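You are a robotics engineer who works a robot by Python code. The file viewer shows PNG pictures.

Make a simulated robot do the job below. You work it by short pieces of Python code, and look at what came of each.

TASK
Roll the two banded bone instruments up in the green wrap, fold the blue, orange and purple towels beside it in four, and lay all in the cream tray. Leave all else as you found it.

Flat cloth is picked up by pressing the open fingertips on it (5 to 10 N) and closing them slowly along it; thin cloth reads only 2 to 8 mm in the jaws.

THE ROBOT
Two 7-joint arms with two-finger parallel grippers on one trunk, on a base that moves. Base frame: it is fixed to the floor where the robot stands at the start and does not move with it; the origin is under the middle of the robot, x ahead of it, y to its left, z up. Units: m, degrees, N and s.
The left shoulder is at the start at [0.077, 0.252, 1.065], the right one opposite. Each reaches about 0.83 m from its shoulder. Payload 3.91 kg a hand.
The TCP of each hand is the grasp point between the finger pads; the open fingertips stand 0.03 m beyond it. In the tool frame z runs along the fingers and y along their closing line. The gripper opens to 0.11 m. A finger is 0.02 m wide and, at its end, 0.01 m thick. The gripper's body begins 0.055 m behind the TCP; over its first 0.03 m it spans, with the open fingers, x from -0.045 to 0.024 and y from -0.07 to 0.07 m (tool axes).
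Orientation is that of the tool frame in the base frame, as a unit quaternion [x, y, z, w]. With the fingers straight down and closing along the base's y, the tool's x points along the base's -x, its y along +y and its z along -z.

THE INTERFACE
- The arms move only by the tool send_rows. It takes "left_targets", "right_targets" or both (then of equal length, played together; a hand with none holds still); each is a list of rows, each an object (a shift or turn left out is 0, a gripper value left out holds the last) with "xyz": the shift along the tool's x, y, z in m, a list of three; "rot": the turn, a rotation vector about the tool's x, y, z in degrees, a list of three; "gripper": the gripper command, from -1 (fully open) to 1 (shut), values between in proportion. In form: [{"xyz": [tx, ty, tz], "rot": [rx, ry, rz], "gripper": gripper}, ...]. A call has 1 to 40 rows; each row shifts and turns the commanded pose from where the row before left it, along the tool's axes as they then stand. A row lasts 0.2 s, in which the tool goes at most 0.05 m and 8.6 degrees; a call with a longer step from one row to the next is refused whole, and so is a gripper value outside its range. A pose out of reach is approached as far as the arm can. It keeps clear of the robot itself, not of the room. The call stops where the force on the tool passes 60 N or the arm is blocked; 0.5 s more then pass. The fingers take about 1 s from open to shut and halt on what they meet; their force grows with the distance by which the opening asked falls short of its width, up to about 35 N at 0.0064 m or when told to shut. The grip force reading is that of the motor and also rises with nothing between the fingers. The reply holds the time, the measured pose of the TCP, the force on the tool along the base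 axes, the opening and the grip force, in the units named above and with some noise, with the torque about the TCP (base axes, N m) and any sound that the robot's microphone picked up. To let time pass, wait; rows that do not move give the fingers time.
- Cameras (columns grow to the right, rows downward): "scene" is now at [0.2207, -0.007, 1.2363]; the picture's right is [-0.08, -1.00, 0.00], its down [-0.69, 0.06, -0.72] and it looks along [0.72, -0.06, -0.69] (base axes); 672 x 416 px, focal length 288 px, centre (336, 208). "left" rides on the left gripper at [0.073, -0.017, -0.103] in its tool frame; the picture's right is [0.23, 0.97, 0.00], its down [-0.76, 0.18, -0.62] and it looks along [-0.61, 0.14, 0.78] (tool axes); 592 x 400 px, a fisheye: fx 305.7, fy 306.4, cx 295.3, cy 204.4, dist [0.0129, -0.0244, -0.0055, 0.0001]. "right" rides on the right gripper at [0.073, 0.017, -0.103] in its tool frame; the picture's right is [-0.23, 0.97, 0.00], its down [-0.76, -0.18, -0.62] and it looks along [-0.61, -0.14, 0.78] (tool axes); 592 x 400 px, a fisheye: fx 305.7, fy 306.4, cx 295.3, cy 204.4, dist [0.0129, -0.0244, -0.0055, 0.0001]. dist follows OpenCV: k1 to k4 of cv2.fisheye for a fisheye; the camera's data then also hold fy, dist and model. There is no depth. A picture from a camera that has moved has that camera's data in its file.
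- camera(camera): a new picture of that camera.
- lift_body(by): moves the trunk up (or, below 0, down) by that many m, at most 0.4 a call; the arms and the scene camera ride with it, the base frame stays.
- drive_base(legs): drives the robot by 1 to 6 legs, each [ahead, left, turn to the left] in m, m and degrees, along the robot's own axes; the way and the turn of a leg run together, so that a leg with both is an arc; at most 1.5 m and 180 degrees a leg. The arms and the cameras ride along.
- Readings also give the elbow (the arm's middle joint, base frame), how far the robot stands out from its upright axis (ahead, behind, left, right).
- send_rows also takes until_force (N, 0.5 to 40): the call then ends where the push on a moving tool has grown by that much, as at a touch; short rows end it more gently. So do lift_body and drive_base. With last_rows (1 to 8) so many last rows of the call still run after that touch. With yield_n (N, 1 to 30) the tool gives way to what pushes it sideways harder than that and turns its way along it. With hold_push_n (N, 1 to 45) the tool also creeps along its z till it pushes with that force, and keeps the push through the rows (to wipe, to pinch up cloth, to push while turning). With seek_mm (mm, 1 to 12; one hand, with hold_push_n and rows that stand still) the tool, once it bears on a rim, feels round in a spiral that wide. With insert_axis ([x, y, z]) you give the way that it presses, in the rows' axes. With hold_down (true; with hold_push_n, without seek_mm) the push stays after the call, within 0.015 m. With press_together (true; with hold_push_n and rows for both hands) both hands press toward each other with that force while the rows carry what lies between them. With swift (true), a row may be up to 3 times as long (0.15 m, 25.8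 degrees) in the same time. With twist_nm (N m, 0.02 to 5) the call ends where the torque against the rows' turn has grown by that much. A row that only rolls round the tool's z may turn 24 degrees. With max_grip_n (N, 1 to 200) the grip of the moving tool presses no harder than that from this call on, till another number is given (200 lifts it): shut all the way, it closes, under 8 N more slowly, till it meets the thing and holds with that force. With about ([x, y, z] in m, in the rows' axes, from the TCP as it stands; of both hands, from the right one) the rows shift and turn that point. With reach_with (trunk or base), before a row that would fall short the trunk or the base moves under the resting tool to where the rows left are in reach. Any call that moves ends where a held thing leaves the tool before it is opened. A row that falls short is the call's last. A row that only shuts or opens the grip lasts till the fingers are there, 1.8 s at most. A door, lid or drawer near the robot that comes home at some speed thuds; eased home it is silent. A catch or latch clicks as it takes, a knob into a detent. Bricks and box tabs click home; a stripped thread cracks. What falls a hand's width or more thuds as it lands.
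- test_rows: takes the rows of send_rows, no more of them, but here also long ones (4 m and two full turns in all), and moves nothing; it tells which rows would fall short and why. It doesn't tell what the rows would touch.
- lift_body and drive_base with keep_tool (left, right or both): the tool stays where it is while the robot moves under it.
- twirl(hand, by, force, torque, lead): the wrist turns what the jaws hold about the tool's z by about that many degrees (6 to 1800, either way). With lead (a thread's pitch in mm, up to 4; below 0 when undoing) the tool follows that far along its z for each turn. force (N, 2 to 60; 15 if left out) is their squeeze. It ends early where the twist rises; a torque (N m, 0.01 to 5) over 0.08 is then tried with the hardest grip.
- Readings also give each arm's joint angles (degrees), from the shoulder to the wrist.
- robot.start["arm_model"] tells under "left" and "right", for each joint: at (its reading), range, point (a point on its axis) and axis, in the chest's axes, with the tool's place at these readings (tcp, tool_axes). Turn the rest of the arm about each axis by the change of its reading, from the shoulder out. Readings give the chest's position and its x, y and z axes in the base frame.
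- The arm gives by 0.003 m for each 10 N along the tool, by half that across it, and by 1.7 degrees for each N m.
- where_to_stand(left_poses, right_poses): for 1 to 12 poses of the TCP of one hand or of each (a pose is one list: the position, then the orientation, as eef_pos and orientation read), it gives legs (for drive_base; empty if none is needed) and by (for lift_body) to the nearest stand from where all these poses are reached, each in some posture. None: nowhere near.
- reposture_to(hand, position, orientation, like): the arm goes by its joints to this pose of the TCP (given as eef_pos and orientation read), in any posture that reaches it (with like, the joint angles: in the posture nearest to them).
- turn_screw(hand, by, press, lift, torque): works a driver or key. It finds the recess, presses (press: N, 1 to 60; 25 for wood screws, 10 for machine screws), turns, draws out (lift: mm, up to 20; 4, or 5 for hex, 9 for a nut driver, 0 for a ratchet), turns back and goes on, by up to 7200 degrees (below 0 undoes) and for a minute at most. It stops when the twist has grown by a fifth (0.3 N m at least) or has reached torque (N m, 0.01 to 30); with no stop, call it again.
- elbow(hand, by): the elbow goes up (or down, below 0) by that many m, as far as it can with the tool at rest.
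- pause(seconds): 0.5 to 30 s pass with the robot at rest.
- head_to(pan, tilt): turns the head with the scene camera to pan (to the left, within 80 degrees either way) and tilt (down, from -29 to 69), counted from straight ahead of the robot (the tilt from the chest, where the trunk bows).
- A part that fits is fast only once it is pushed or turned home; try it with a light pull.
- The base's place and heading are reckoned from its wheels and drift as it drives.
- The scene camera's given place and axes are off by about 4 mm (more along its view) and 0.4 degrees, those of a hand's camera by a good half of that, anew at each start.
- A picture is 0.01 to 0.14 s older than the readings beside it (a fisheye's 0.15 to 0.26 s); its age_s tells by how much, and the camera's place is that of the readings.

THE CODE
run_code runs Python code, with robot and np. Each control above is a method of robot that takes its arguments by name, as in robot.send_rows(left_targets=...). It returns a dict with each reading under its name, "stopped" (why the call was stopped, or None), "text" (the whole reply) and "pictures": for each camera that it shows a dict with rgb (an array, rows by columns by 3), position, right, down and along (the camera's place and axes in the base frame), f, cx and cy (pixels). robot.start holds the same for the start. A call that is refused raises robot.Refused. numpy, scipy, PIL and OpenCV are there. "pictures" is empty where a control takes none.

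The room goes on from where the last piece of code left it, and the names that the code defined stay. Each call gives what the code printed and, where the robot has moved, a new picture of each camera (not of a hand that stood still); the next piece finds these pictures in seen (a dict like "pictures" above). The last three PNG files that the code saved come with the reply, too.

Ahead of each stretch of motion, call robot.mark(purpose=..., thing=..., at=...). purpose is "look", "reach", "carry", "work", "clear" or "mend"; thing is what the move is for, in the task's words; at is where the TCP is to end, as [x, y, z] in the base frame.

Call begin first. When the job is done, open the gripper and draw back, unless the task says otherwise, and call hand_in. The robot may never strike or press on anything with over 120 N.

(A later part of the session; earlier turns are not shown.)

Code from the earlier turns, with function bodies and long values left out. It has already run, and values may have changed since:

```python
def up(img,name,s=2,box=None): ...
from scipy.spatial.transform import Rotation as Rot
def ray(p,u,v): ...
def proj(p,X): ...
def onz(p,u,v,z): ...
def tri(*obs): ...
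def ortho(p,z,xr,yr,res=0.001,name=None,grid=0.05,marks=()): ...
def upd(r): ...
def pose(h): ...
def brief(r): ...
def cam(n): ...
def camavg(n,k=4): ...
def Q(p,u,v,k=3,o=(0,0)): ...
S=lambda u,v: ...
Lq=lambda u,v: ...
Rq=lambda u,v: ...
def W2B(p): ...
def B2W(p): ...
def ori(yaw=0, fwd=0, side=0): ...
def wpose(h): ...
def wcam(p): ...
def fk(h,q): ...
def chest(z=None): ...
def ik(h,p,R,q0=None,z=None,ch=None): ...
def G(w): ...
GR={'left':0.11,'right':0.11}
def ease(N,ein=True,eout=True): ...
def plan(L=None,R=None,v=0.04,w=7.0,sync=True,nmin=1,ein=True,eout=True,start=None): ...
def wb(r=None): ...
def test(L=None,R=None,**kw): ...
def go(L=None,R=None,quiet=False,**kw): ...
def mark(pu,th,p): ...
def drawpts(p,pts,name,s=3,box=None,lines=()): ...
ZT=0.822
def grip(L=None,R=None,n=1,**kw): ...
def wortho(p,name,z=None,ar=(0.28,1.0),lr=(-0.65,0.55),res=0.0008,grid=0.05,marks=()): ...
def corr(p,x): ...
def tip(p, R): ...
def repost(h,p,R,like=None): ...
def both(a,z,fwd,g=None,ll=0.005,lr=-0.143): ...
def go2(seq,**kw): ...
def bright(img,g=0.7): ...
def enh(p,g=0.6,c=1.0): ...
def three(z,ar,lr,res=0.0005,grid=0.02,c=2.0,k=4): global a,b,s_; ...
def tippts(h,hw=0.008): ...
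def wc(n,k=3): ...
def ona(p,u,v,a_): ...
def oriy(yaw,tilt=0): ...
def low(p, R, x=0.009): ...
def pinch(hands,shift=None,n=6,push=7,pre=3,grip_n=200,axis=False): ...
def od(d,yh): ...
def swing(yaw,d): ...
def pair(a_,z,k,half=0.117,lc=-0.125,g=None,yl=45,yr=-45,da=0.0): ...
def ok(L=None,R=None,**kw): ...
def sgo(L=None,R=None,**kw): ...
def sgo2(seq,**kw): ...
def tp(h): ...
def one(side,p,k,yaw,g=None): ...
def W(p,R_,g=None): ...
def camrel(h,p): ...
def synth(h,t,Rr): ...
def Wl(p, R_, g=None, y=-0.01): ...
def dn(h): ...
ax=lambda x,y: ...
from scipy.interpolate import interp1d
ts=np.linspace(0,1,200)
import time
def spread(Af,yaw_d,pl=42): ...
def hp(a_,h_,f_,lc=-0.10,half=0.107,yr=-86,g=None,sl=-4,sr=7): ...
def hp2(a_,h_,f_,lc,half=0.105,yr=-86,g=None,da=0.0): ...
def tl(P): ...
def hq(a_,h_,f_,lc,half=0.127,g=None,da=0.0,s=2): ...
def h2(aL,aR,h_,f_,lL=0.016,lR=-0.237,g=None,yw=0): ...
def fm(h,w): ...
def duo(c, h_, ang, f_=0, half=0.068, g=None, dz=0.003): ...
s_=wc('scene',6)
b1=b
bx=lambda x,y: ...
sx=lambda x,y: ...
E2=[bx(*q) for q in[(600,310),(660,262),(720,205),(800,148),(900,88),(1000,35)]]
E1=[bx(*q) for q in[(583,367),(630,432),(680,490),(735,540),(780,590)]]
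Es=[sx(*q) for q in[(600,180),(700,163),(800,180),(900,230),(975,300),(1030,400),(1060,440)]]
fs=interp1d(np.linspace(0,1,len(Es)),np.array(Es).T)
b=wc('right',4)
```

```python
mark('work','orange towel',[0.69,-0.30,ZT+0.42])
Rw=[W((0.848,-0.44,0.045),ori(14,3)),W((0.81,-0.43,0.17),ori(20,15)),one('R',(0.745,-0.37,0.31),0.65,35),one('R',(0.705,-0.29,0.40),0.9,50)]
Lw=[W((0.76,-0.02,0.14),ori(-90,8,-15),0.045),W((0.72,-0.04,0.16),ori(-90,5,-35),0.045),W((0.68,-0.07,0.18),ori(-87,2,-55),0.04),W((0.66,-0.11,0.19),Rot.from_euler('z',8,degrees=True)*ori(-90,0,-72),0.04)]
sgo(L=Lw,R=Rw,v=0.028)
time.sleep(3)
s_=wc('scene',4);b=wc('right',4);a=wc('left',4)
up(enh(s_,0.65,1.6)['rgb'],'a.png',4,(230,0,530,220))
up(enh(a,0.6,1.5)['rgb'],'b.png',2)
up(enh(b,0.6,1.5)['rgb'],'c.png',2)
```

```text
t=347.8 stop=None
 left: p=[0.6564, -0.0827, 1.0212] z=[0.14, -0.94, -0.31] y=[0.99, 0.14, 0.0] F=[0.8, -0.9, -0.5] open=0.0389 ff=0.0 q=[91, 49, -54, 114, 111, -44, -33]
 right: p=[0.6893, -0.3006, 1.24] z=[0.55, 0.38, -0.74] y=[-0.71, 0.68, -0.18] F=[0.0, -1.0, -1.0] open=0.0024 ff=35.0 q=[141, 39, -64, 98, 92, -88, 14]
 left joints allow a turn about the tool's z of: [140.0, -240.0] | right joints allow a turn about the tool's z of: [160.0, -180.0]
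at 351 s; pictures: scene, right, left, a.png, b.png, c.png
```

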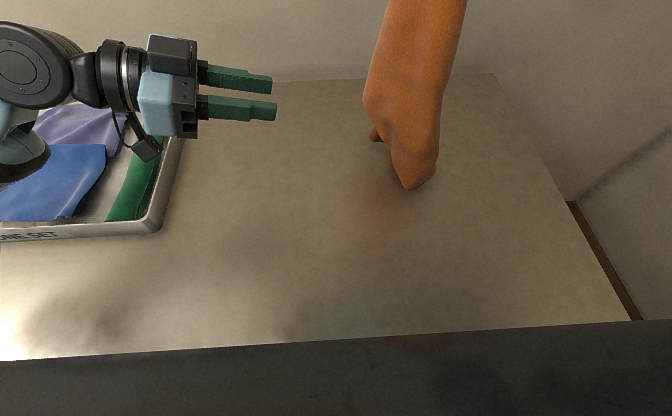

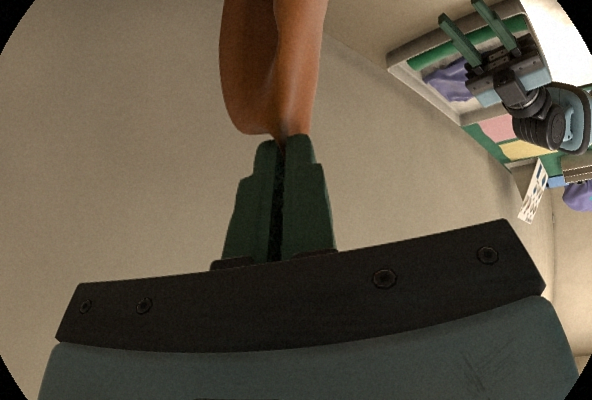

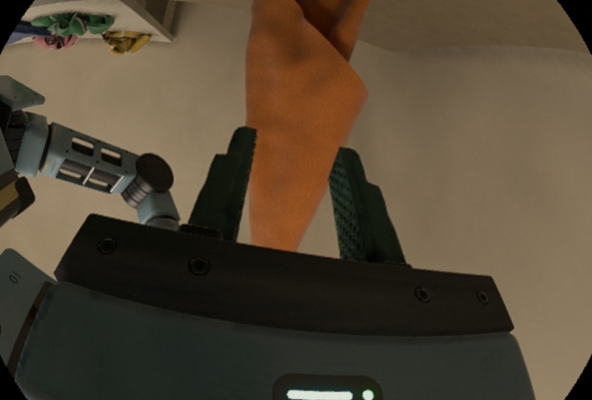

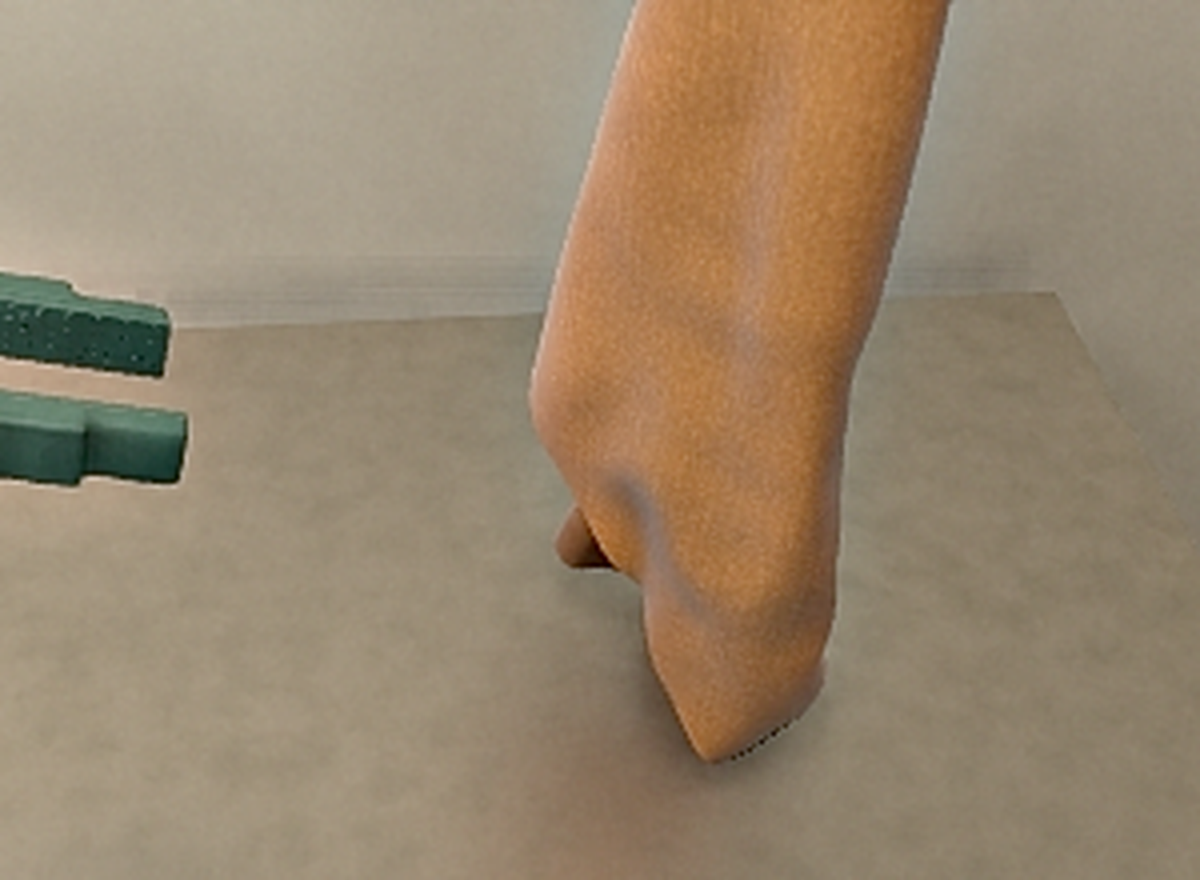

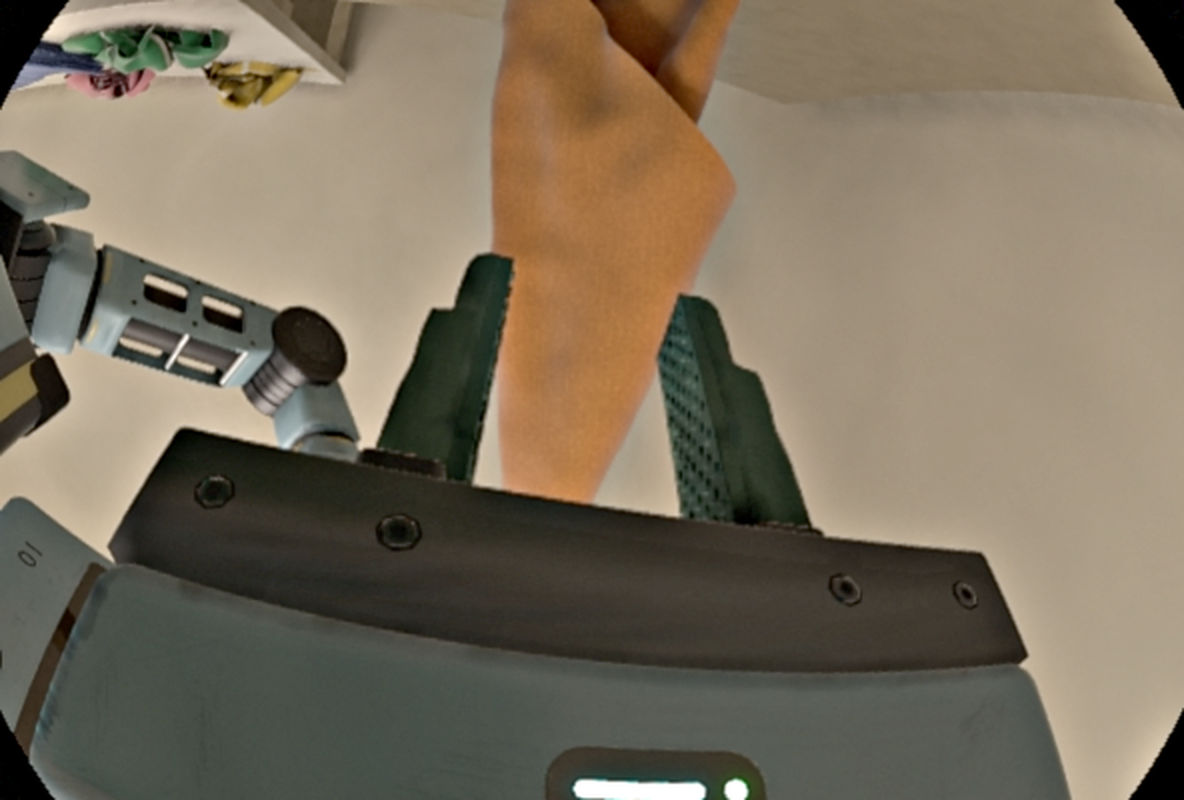

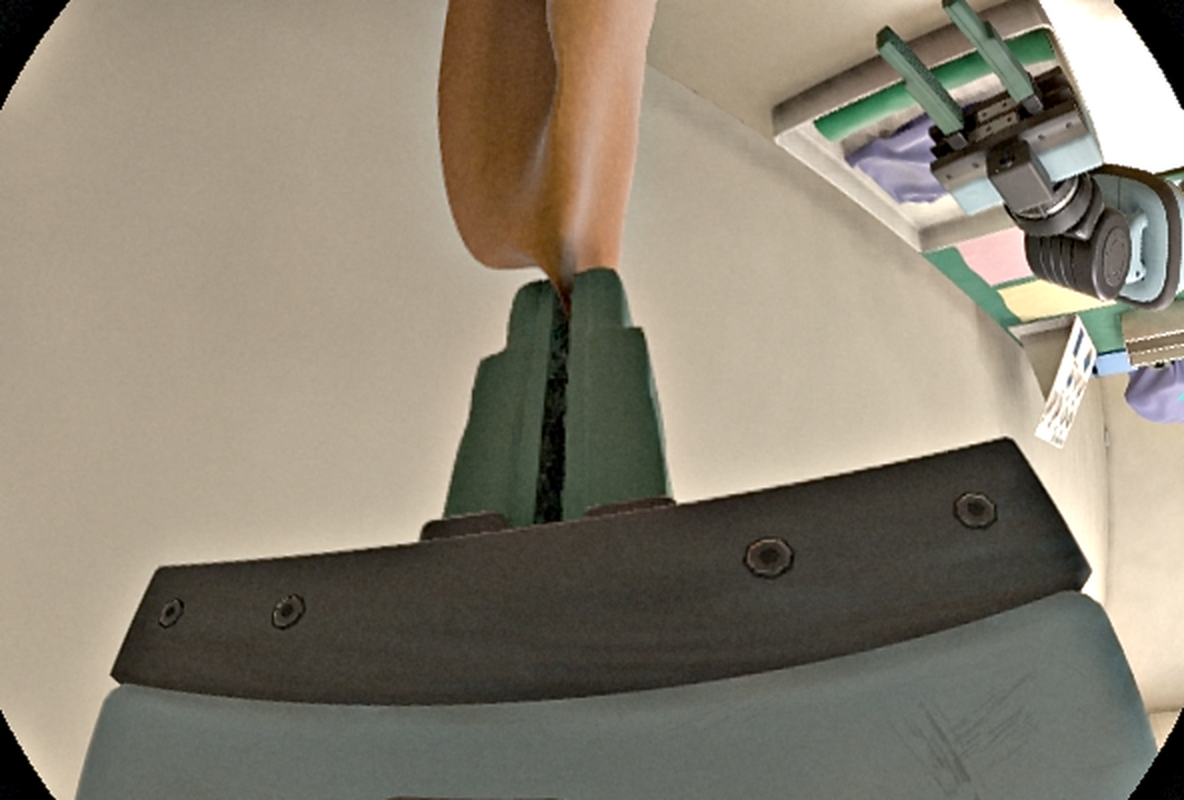

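```python
mark('work','orange towel',[0.70,-0.29,ZT+0.43])
Rw=[one('R',(0.71,-0.29,0.405),0.78,100),one('R',(0.715,-0.29,0.405),0.68,150),one('R',(0.715,-0.29,0.405),0.65,195)]
sgo(R=Rw,w=8)
time.sleep(3)
s_=wc('scene',4);b=wc('right',4);a=wc('left',4)
up(enh(s_,0.65,1.6)['rgb'],'a.png',4,(230,0,530,220))
up(enh(a,0.6,1.5)['rgb'],'b.png',2)
up(enh(b,0.6,1.5)['rgb'],'c.png',2)
```

```text
t=355.5 stop=None
 left: p=[0.6568, -0.0823, 1.021] z=[0.13, -0.94, -0.31] y=[0.99, 0.14, 0.0] F=[0.8, -0.8, -0.5] open=0.0389 ff=0.0 q=[91, 49, -54, 114, 111, -44, -34]
 right: p=[0.7035, -0.2985, 1.2531] z=[0.4, 0.27, -0.87] y=[0.29, -0.94, -0.16] F=[-0.1, -0.5, -0.8] open=0.0024 ff=35.5 q=[144, 29, -64, 82, 95, -102, -137]
 right joints allow a turn about the tool's z of: [310.0, -30.0]
at 357 s; pictures: scene, right, a.png, b.png, c.png
```

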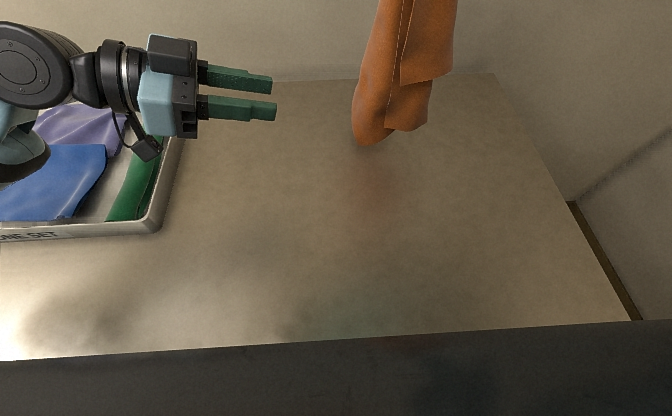

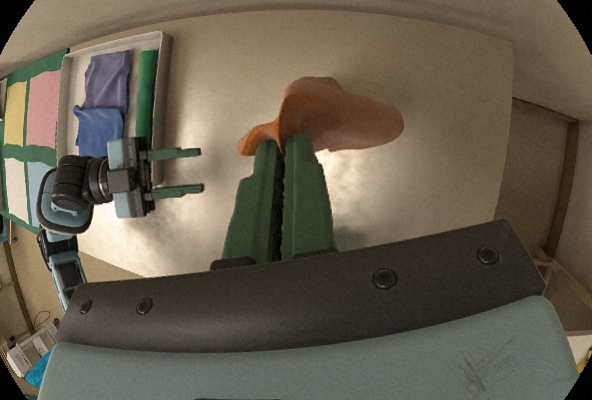

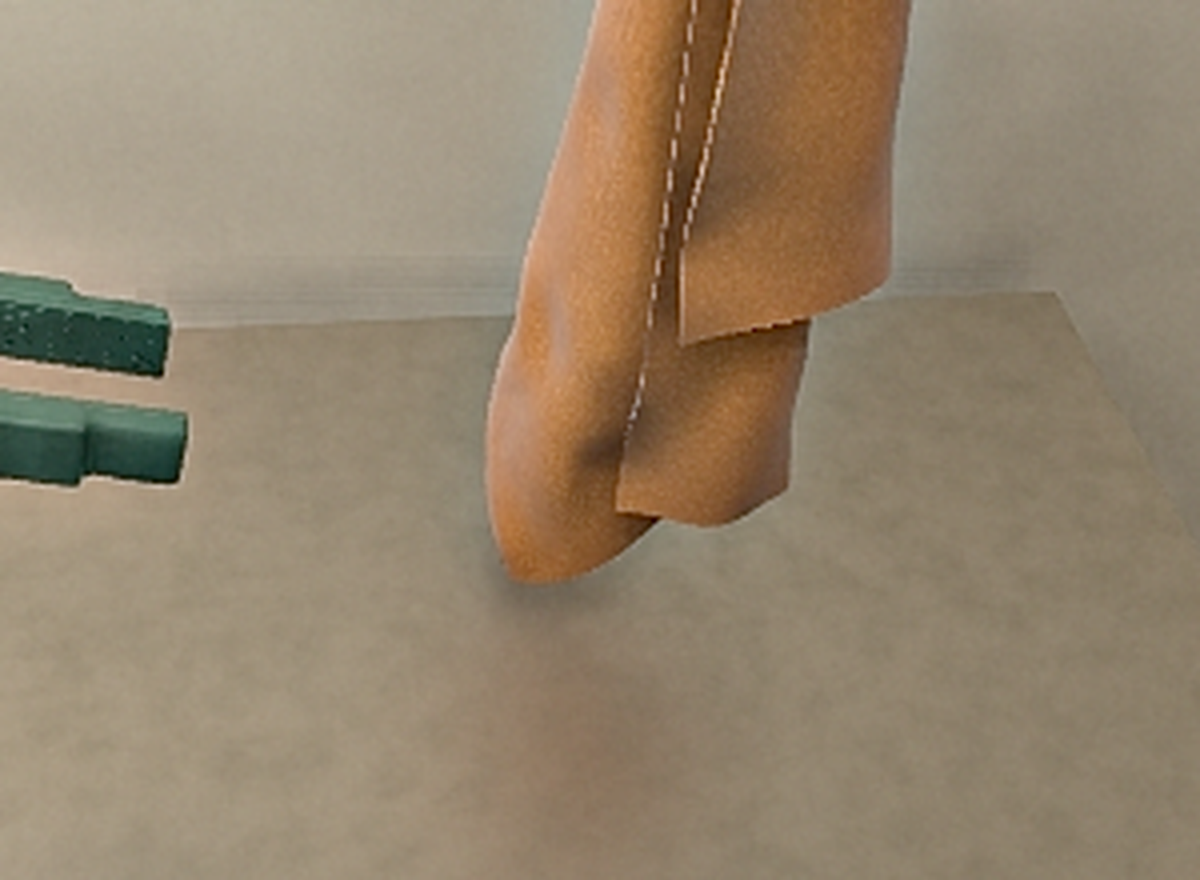

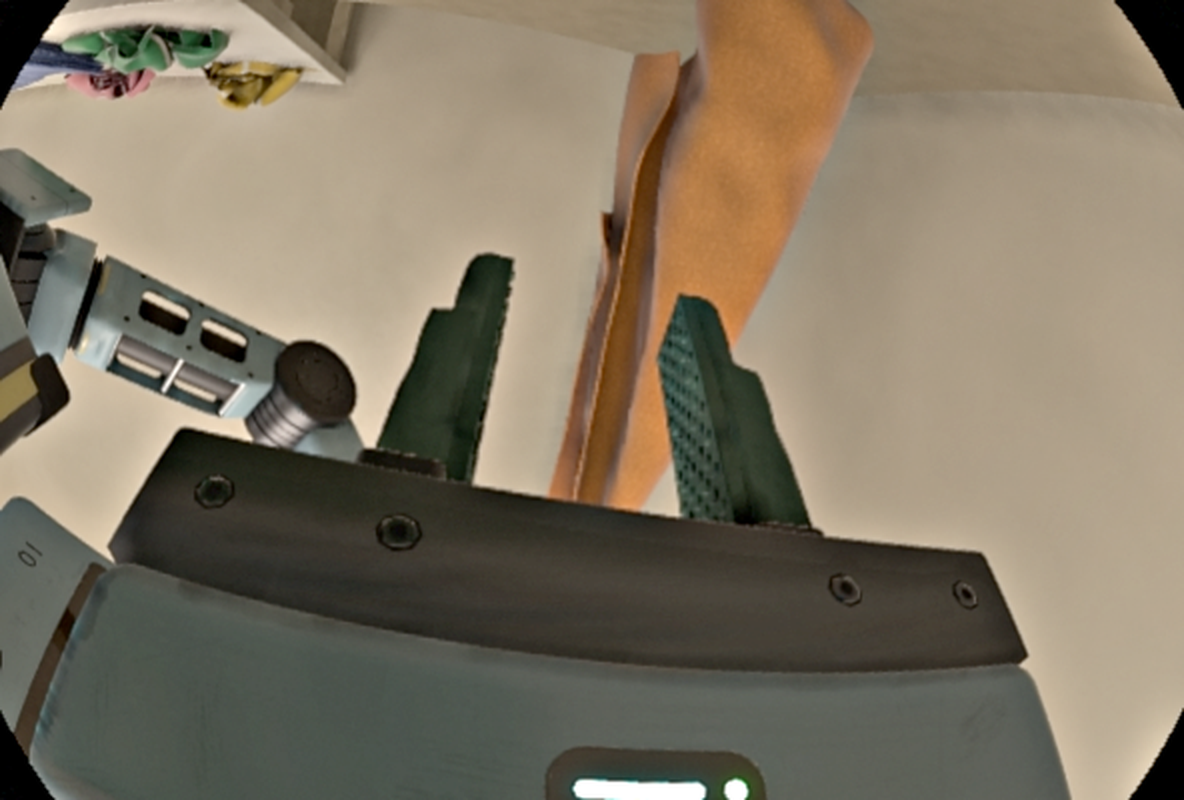

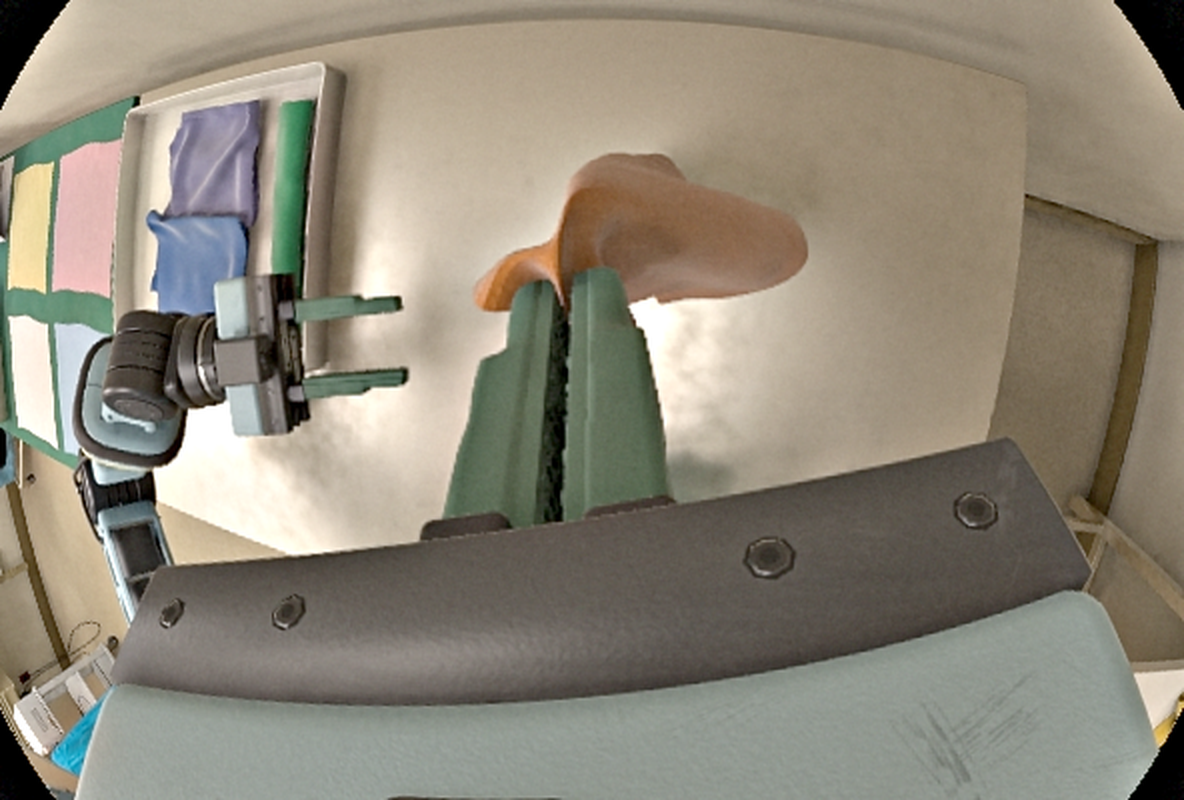

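```python
s_=wc('scene',8);a=wc('left',8)
up(enh(a,0.6,2.0)['rgb'],'a.png',5,(250,10,400,260))
sx=lambda x,y:(230+x/4,y/4)
A_=tp('right')
B_=tri((s_,*sx(684,344)),(a,301.5,106.5));print('B',B_,np.linalg.norm(B_[0]-A_))
D_=tri((s_,*sx(617,512)),(a,339.5,26));print('D',D_,np.linalg.norm(D_[0]-A_),A_)
E_s=[sx(*q) for q in[(684,344),(683,290),(684,240),(700,175),(720,90),(740,0)]]
fs=interp1d(np.linspace(0,1,len(E_s)),np.array(E_s).T)
for q in[(303,118),(303,130),(299,145),(292,175)]:
    print('B edge',q,min((tri((s_,*fs(t)),(a,*q)) for t in ts),key=lambda r:r[1][0]))
E_s=[sx(*q) for q in[(617,512),(625,450),(640,385),(655,290),(670,190),(693,20)]]
fs=interp1d(np.linspace(0,1,len(E_s)),np.array(E_s).T)
for q in[(333,55),(320,80),(313,110),(307,150),(299,190)]:
    print('D edge',q,min((tri((s_,*fs(t)),(a,*q)) for t in ts),key=lambda r:r[1][0]))
for q in[(307.5,100),(308,80)]:
    o,d=ray(a,*q);print(q,[(o+d*(l-o[1])/d[1]).round(3).tolist() for l in(-0.28,-0.30,-0.33)])
```

```text
B (array([ 0.7003, -0.2873,  0.9892]), [0.0032, 0.0032]) 0.23821929958532084
D (array([ 0.7191, -0.2818,  0.8927]), [0.0035, 0.0035]) 0.33433599611699183 [ 0.71558825 -0.2903152   1.22690909]
B edge (303, 118) (array([ 0.7065, -0.2857,  1.0034]), [0.0, 0.0])
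B edge (303, 130) (array([ 0.7089, -0.2838,  1.016 ]), [0.0, 0.0])
B edge (299, 145) (array([ 0.7082, -0.2835,  1.033 ]), [0.0, 0.0])
B edge (292, 175) (array([ 0.7081, -0.2842,  1.0676]), [0.0001, 0.0001])
D edge (333, 55) (array([ 0.7218, -0.2818,  0.9289]), [0.0001, 0.0001])
D edge (320, 80) (array([ 0.7136, -0.2797,  0.9594]), [0.0001, 0.0001])
D edge (313, 110) (array([ 0.7133, -0.2785,  0.9925]), [0.0001, 0.0001])
D edge (307, 150) (array([ 0.7167, -0.2774,  1.036 ]), [0.0002, 0.0002])
D edge (299, 190) (array([ 0.717 , -0.2747,  1.0807]), [0.0002, 0.0002])
(307.5, 100) [[0.705, -0.28, 0.983], [0.711, -0.3, 0.983], [0.719, -0.33, 0.983]]
(308, 80) [[0.701, -0.28, 0.962], [0.706, -0.3, 0.961], [0.714, -0.33, 0.959]]
at 357 s; pictures: a.png
```

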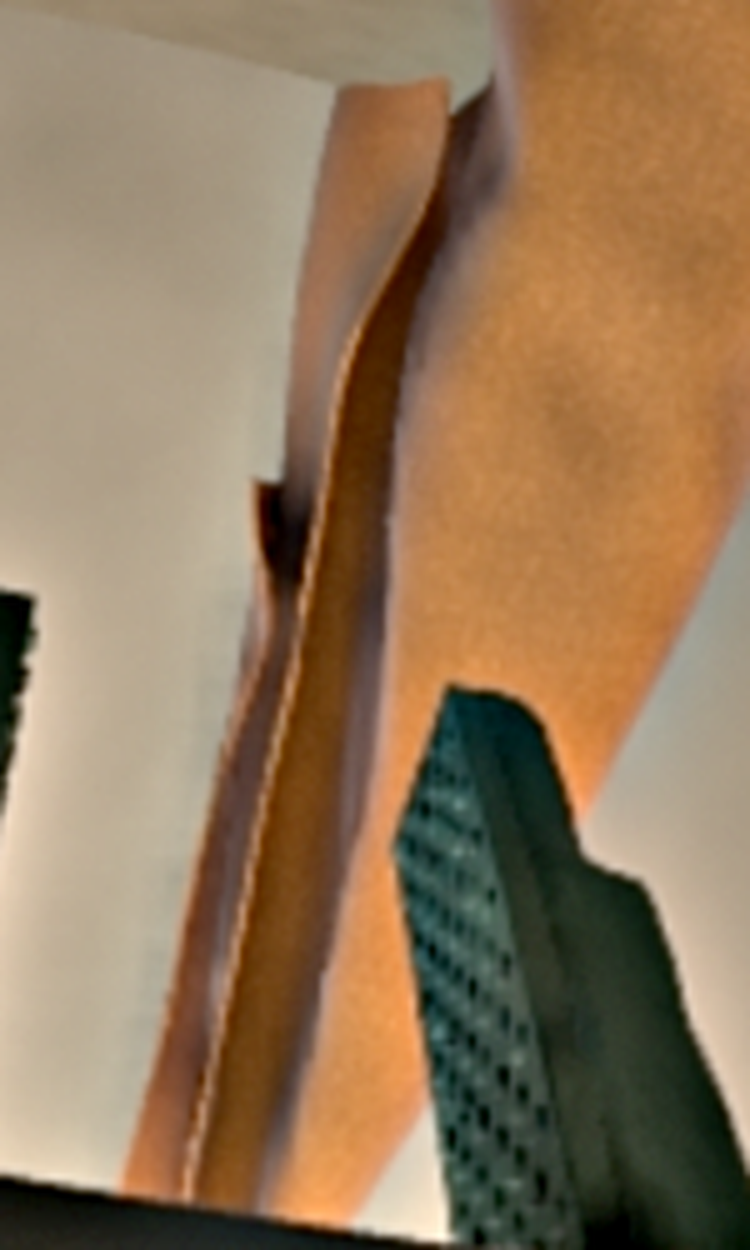

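```python
mark('reach','orange towel',[0.70,-0.283,ZT+0.153])
Rg=Rot.from_euler('z',12,degrees=True)*ori(-90,0,-75)
sgo(L=[W((0.662,-0.24,0.150),Rg,0.038),W((0.672,-0.305,0.143),Rg,0.038),W((0.690,-0.313,0.143),Rg,0.038),W((0.706,-0.313,0.144),Rg,0.038)],v=0.024)
time.sleep(1.5)
s_=wc('scene',4);a=wc('left',5)
up(enh(s_,0.6,1.8)['rgb'],'a.png',5.5,(300,0,500,170))
up(enh(a,0.55,1.8)['rgb'],'b.png',3.5,(130,0,480,280))
```

```text
t=359.9 stop=None
 left: p=[0.6995, -0.2848, 0.9746] z=[0.2, -0.95, -0.26] y=[0.98, 0.2, -0.01] F=[0.5, -1.0, -0.6] open=0.0389 ff=0.0 q=[96, 18, -69, 94, 83, -30, -16]
 right: p=[0.7034, -0.2988, 1.2531] z=[0.41, 0.27, -0.87] y=[0.29, -0.94, -0.16] F=[-0.2, -0.7, -0.7] open=0.0024 ff=35.1 q=[144, 29, -64, 82, 95, -102, -137]
 left joints allow a turn about the tool's z of: [150.0, -210.0]
at 360 s; pictures: scene, left, a.png, b.png
```

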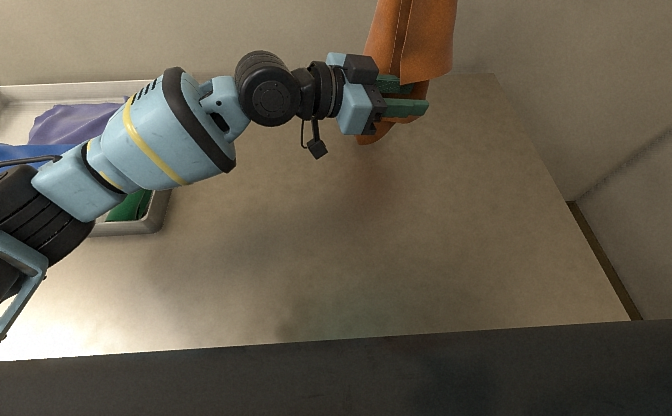

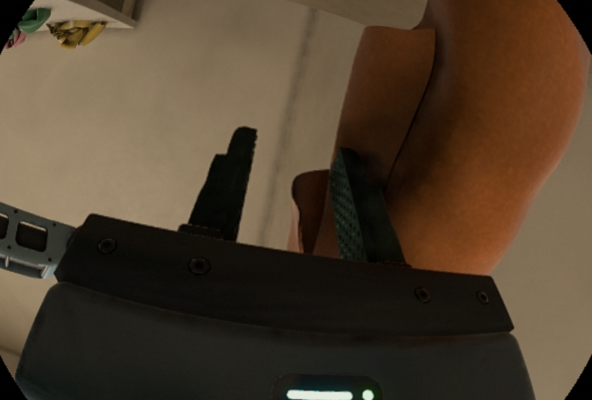

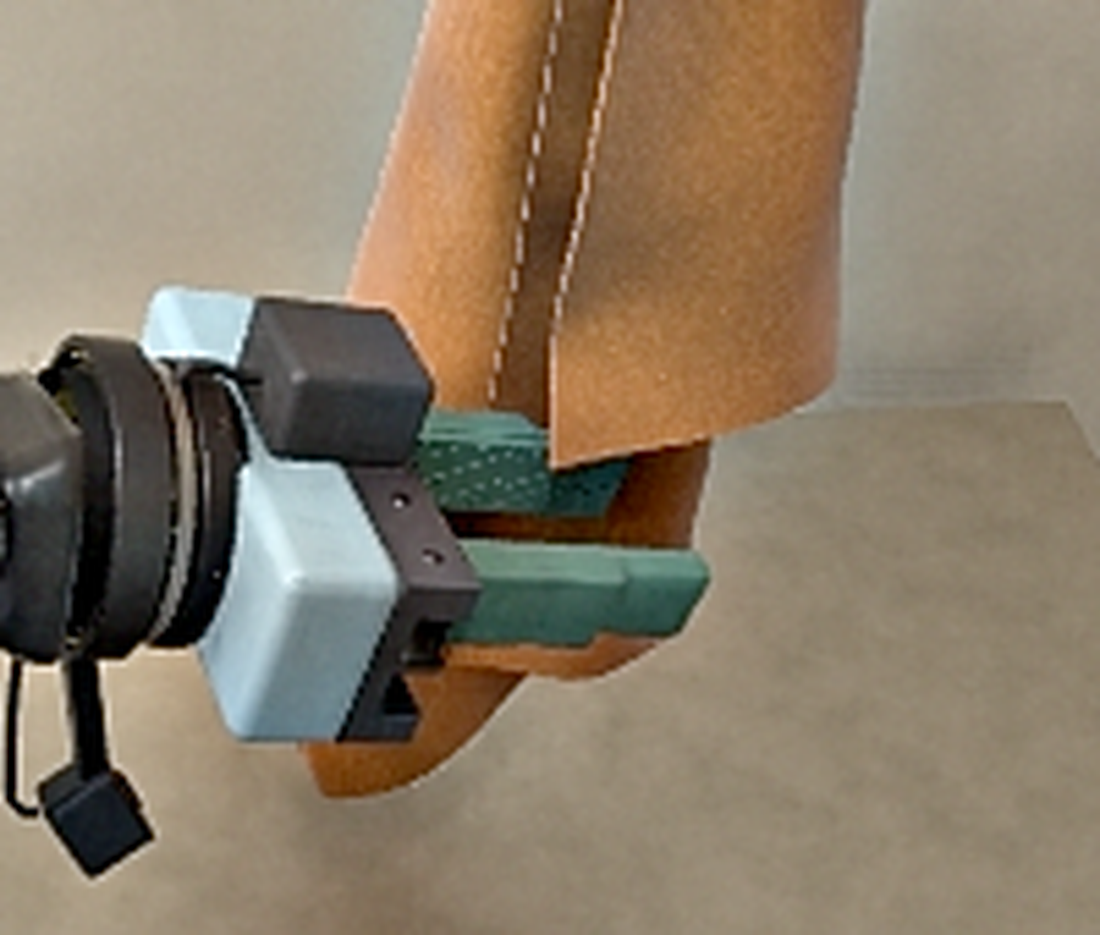

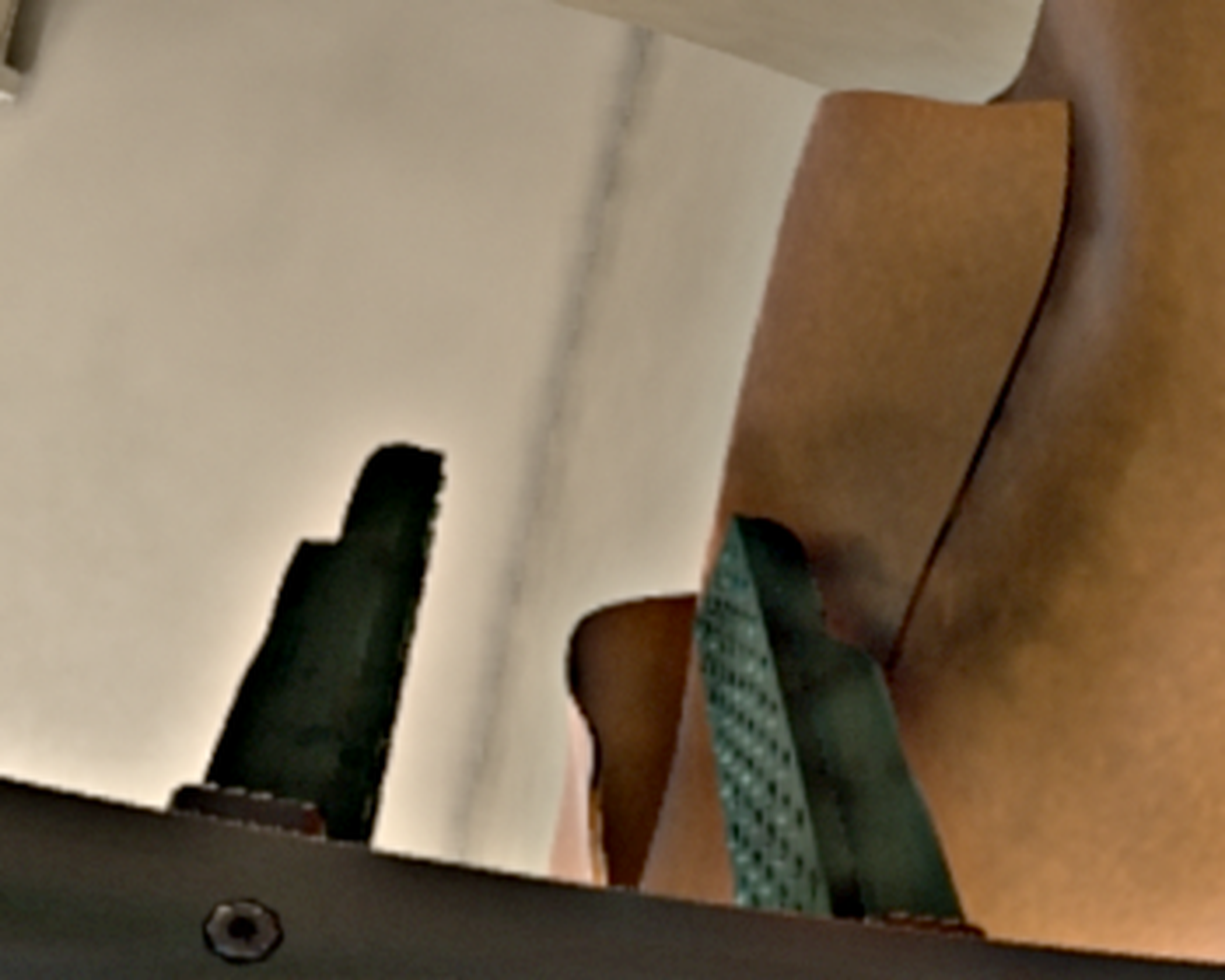

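```python
p,R_=wpose('left')
B_=tri((s_,300+552/5.5,468/5.5),(a,130+592/3.5,790/3.5));print(B_,tl(B_[0]))
t=tl(B_[0])
# want the corner 0.019 below the finger's middle and 0.02 behind its tip
sh=np.array([t[0]-0.019,0,t[2]+0.020]);print(sh)
if abs(sh[0]+0.035)<0.012 and abs(sh[2])<0.015 and abs(t[1])<0.01:
    go(L=[(p+R_.apply(sh),R_,0.036)],v=0.014)
    a=wc('left',4);up(enh(a,0.55,1.8)['rgb'],'b.png',3.5,(130,0,480,280))
    s_=wc('scene',4);up(enh(s_,0.6,1.8)['rgb'],'a.png',5.5,(300,0,500,170))
```

```text
(array([ 0.7027, -0.2853,  0.9889]), [0.0038, 0.0038]) [-0.0141  0.0029 -0.0326]
[-0.0331  0.     -0.0126]
t=361.8 stop=None
 left: p=[0.699, -0.2806, 1.0096] z=[0.2, -0.95, -0.26] y=[0.98, 0.2, 0.0] F=[0.7, -0.7, -0.4] open=0.036 ff=0.0 q=[99, 18, -67, 96, 83, -32, -12]
 right: p=[0.7033, -0.2988, 1.2531] z=[0.41, 0.27, -0.87] y=[0.29, -0.94, -0.16] F=[-0.2, -0.7, -0.8] open=0.0024 ff=35.1 q=[144, 29, -64, 82, 95, -102, -137]
 left joints allow a turn about the tool's z of: [160.0, -200.0]
at 362 s; pictures: scene, left, b.png, a.png
```

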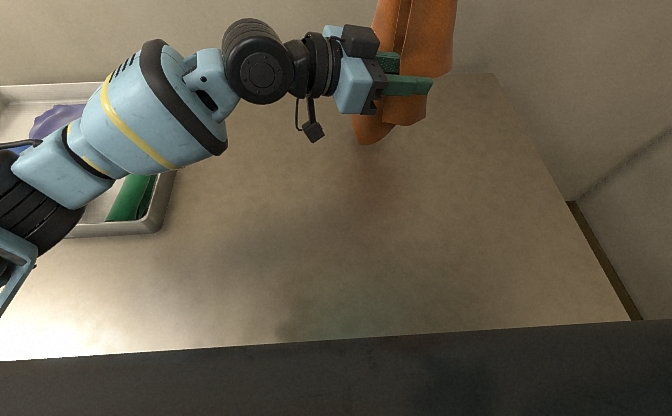

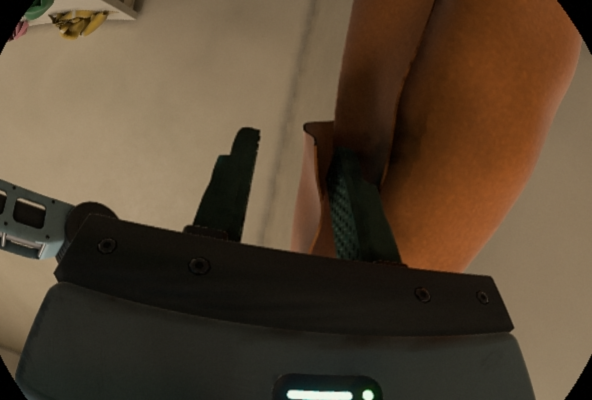

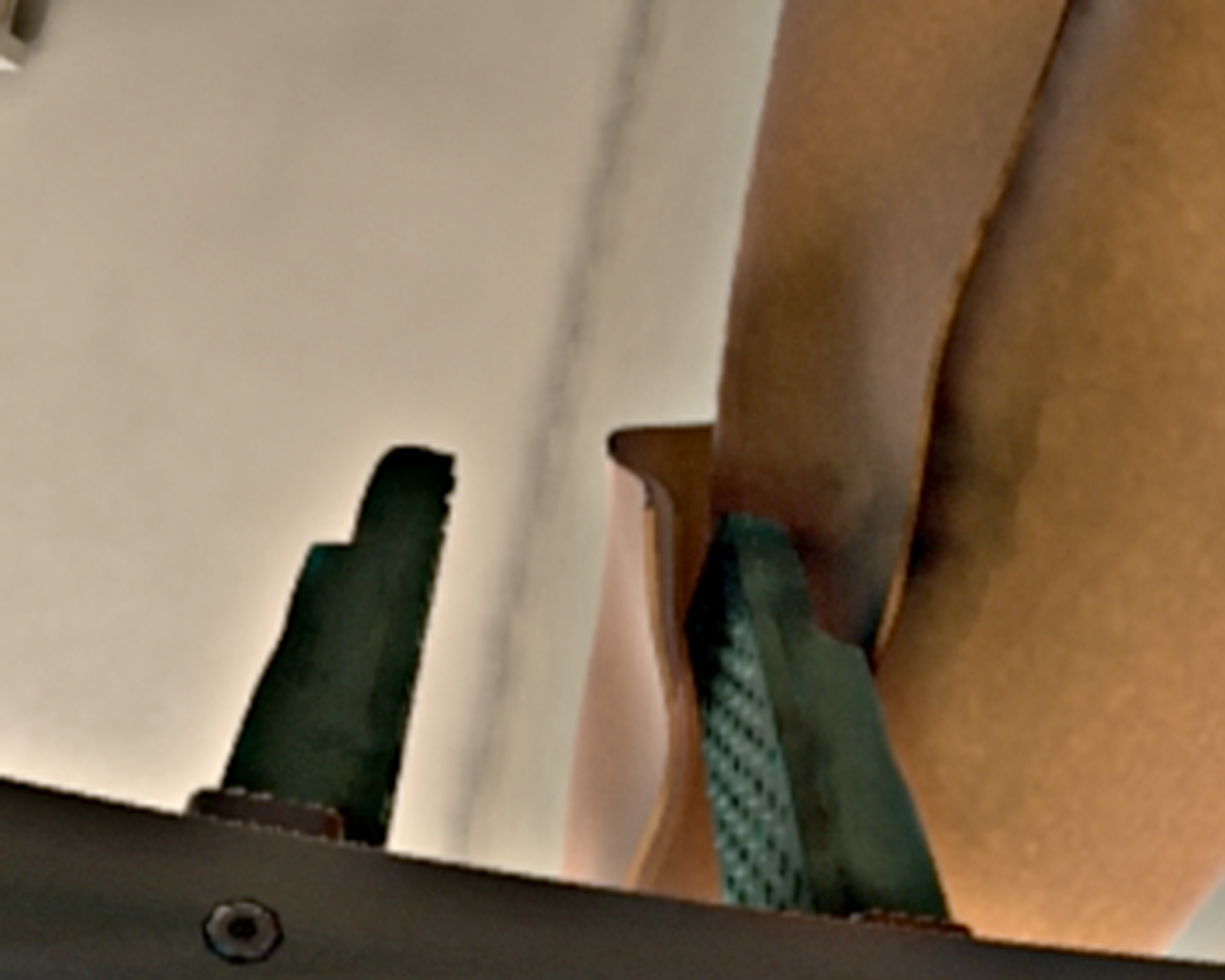

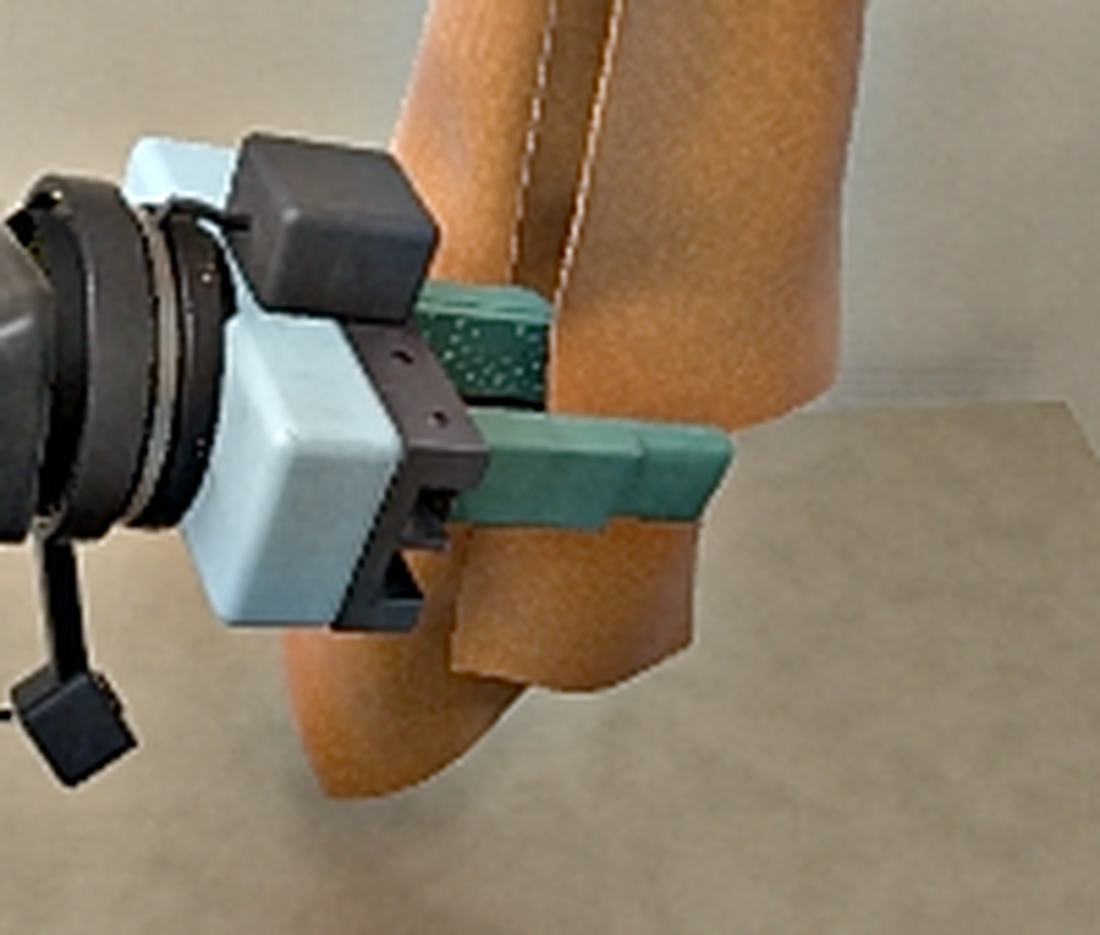

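```python
rows=[{'xyz':[0,0.0018,0.0008],'gripper':G(0.036*(1-(i+1)/4))} for i in range(4)]+[{'gripper':1.0}]
r=upd(robot.send_rows(left_targets=rows,max_grip_n=200));GR['left']=0.0;wb()
A0=tp('right')-[0,0,ZT];B0=tp('left')-[0,0,ZT];print(np.linalg.norm(A0-B0))
Lw=[];Rw=[]
for th,f,yw in((18,0.2,165),(45,0.5,115),(70,0.8,65),(90,1.0,35)):
    Ap=A0+(np.array([0.80,-0.272,0.375])-A0)*f
    r_=0.212
    Bp=Ap+np.array([-0.03*np.cos(np.radians(th))-0.004,r_*np.sin(np.radians(th-4*(1-f))),-r_*np.cos(np.radians(th-4*(1-f)))])
    Lw.append(W(Bp,Rot.from_euler('y',-43*f,degrees=True)*Rot.from_euler('z',12*(1-f),degrees=True)*ori(-90,0,-75+77*f)))
    Rw.append(one('R',Ap,0.65+0.4*f,yw))
    print(Ap.round(3),Bp.round(3),np.linalg.norm(Ap-Bp).round(3))
if r['left_opening']>0.001:
    mark('work','orange towel',[0.775,-0.06,ZT+0.40])
    sgo(L=Lw,R=Rw,v=0.03,w=8)
    time.sleep(3)
s_=wc('scene',3);b=wc('right',3);a=wc('left',3)
up(enh(s_,0.65,1.7)['rgb'],'a.png',4,(170,0,470,200))
up(enh(a,0.6,1.6)['rgb'],'b.png',1.7)
up(enh(b,0.6,1.6)['rgb'],'c.png',1.7)
```

```text
t=363.7 stop=None
 left: p=[0.7071, -0.2821, 1.0085] z=[0.2, -0.95, -0.26] y=[0.98, 0.2, -0.0] F=[0.6, -0.9, -0.5] open=0.0019 ff=34.8 q=[99, 18, -67, 94, 85, -33, -15]
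 right: p=[0.7033, -0.2988, 1.2531] z=[0.41, 0.27, -0.87] y=[0.29, -0.94, -0.16] F=[0.0, -0.8, -0.9] open=0.0024 ff=34.4 q=[144, 29, -64, 82, 95, -102, -137]
 left joints allow a turn about the tool's z of: [150.0, -190.0]
0.22706477950789225
[ 0.732 -0.287  0.399] [ 0.7   -0.233  0.194] 0.214
[ 0.758 -0.281  0.39 ] [ 0.733 -0.137  0.235] 0.213
[ 0.783 -0.276  0.381] [ 0.769 -0.078  0.306] 0.212
[ 0.8   -0.272  0.375] [ 0.796 -0.06   0.375] 0.212
t=369.4 stop=None
 left: p=[0.7737, -0.0609, 1.2185] z=[0.68, 0.04, -0.73] y=[0.73, 0.01, 0.68] F=[-0.6, 0.5, -0.1] open=0.0019 ff=35.0 q=[148, 21, -81, 83, 74, -93, -29]
 right: p=[0.7803, -0.2851, 1.2151] z=[0.65, 0.44, -0.62] y=[-0.57, 0.82, -0.01] F=[0.5, -1.1, -1.0] open=0.0024 ff=35.3 q=[131, 34, -62, 90, 79, -76, 21]
 left joints allow a turn about the tool's z of: [140.0, -210.0] | right joints allow a turn about the tool's z of: [150.0, -190.0]
at 372 s; pictures: scene, right, left, a.png, b.png, c.png
```

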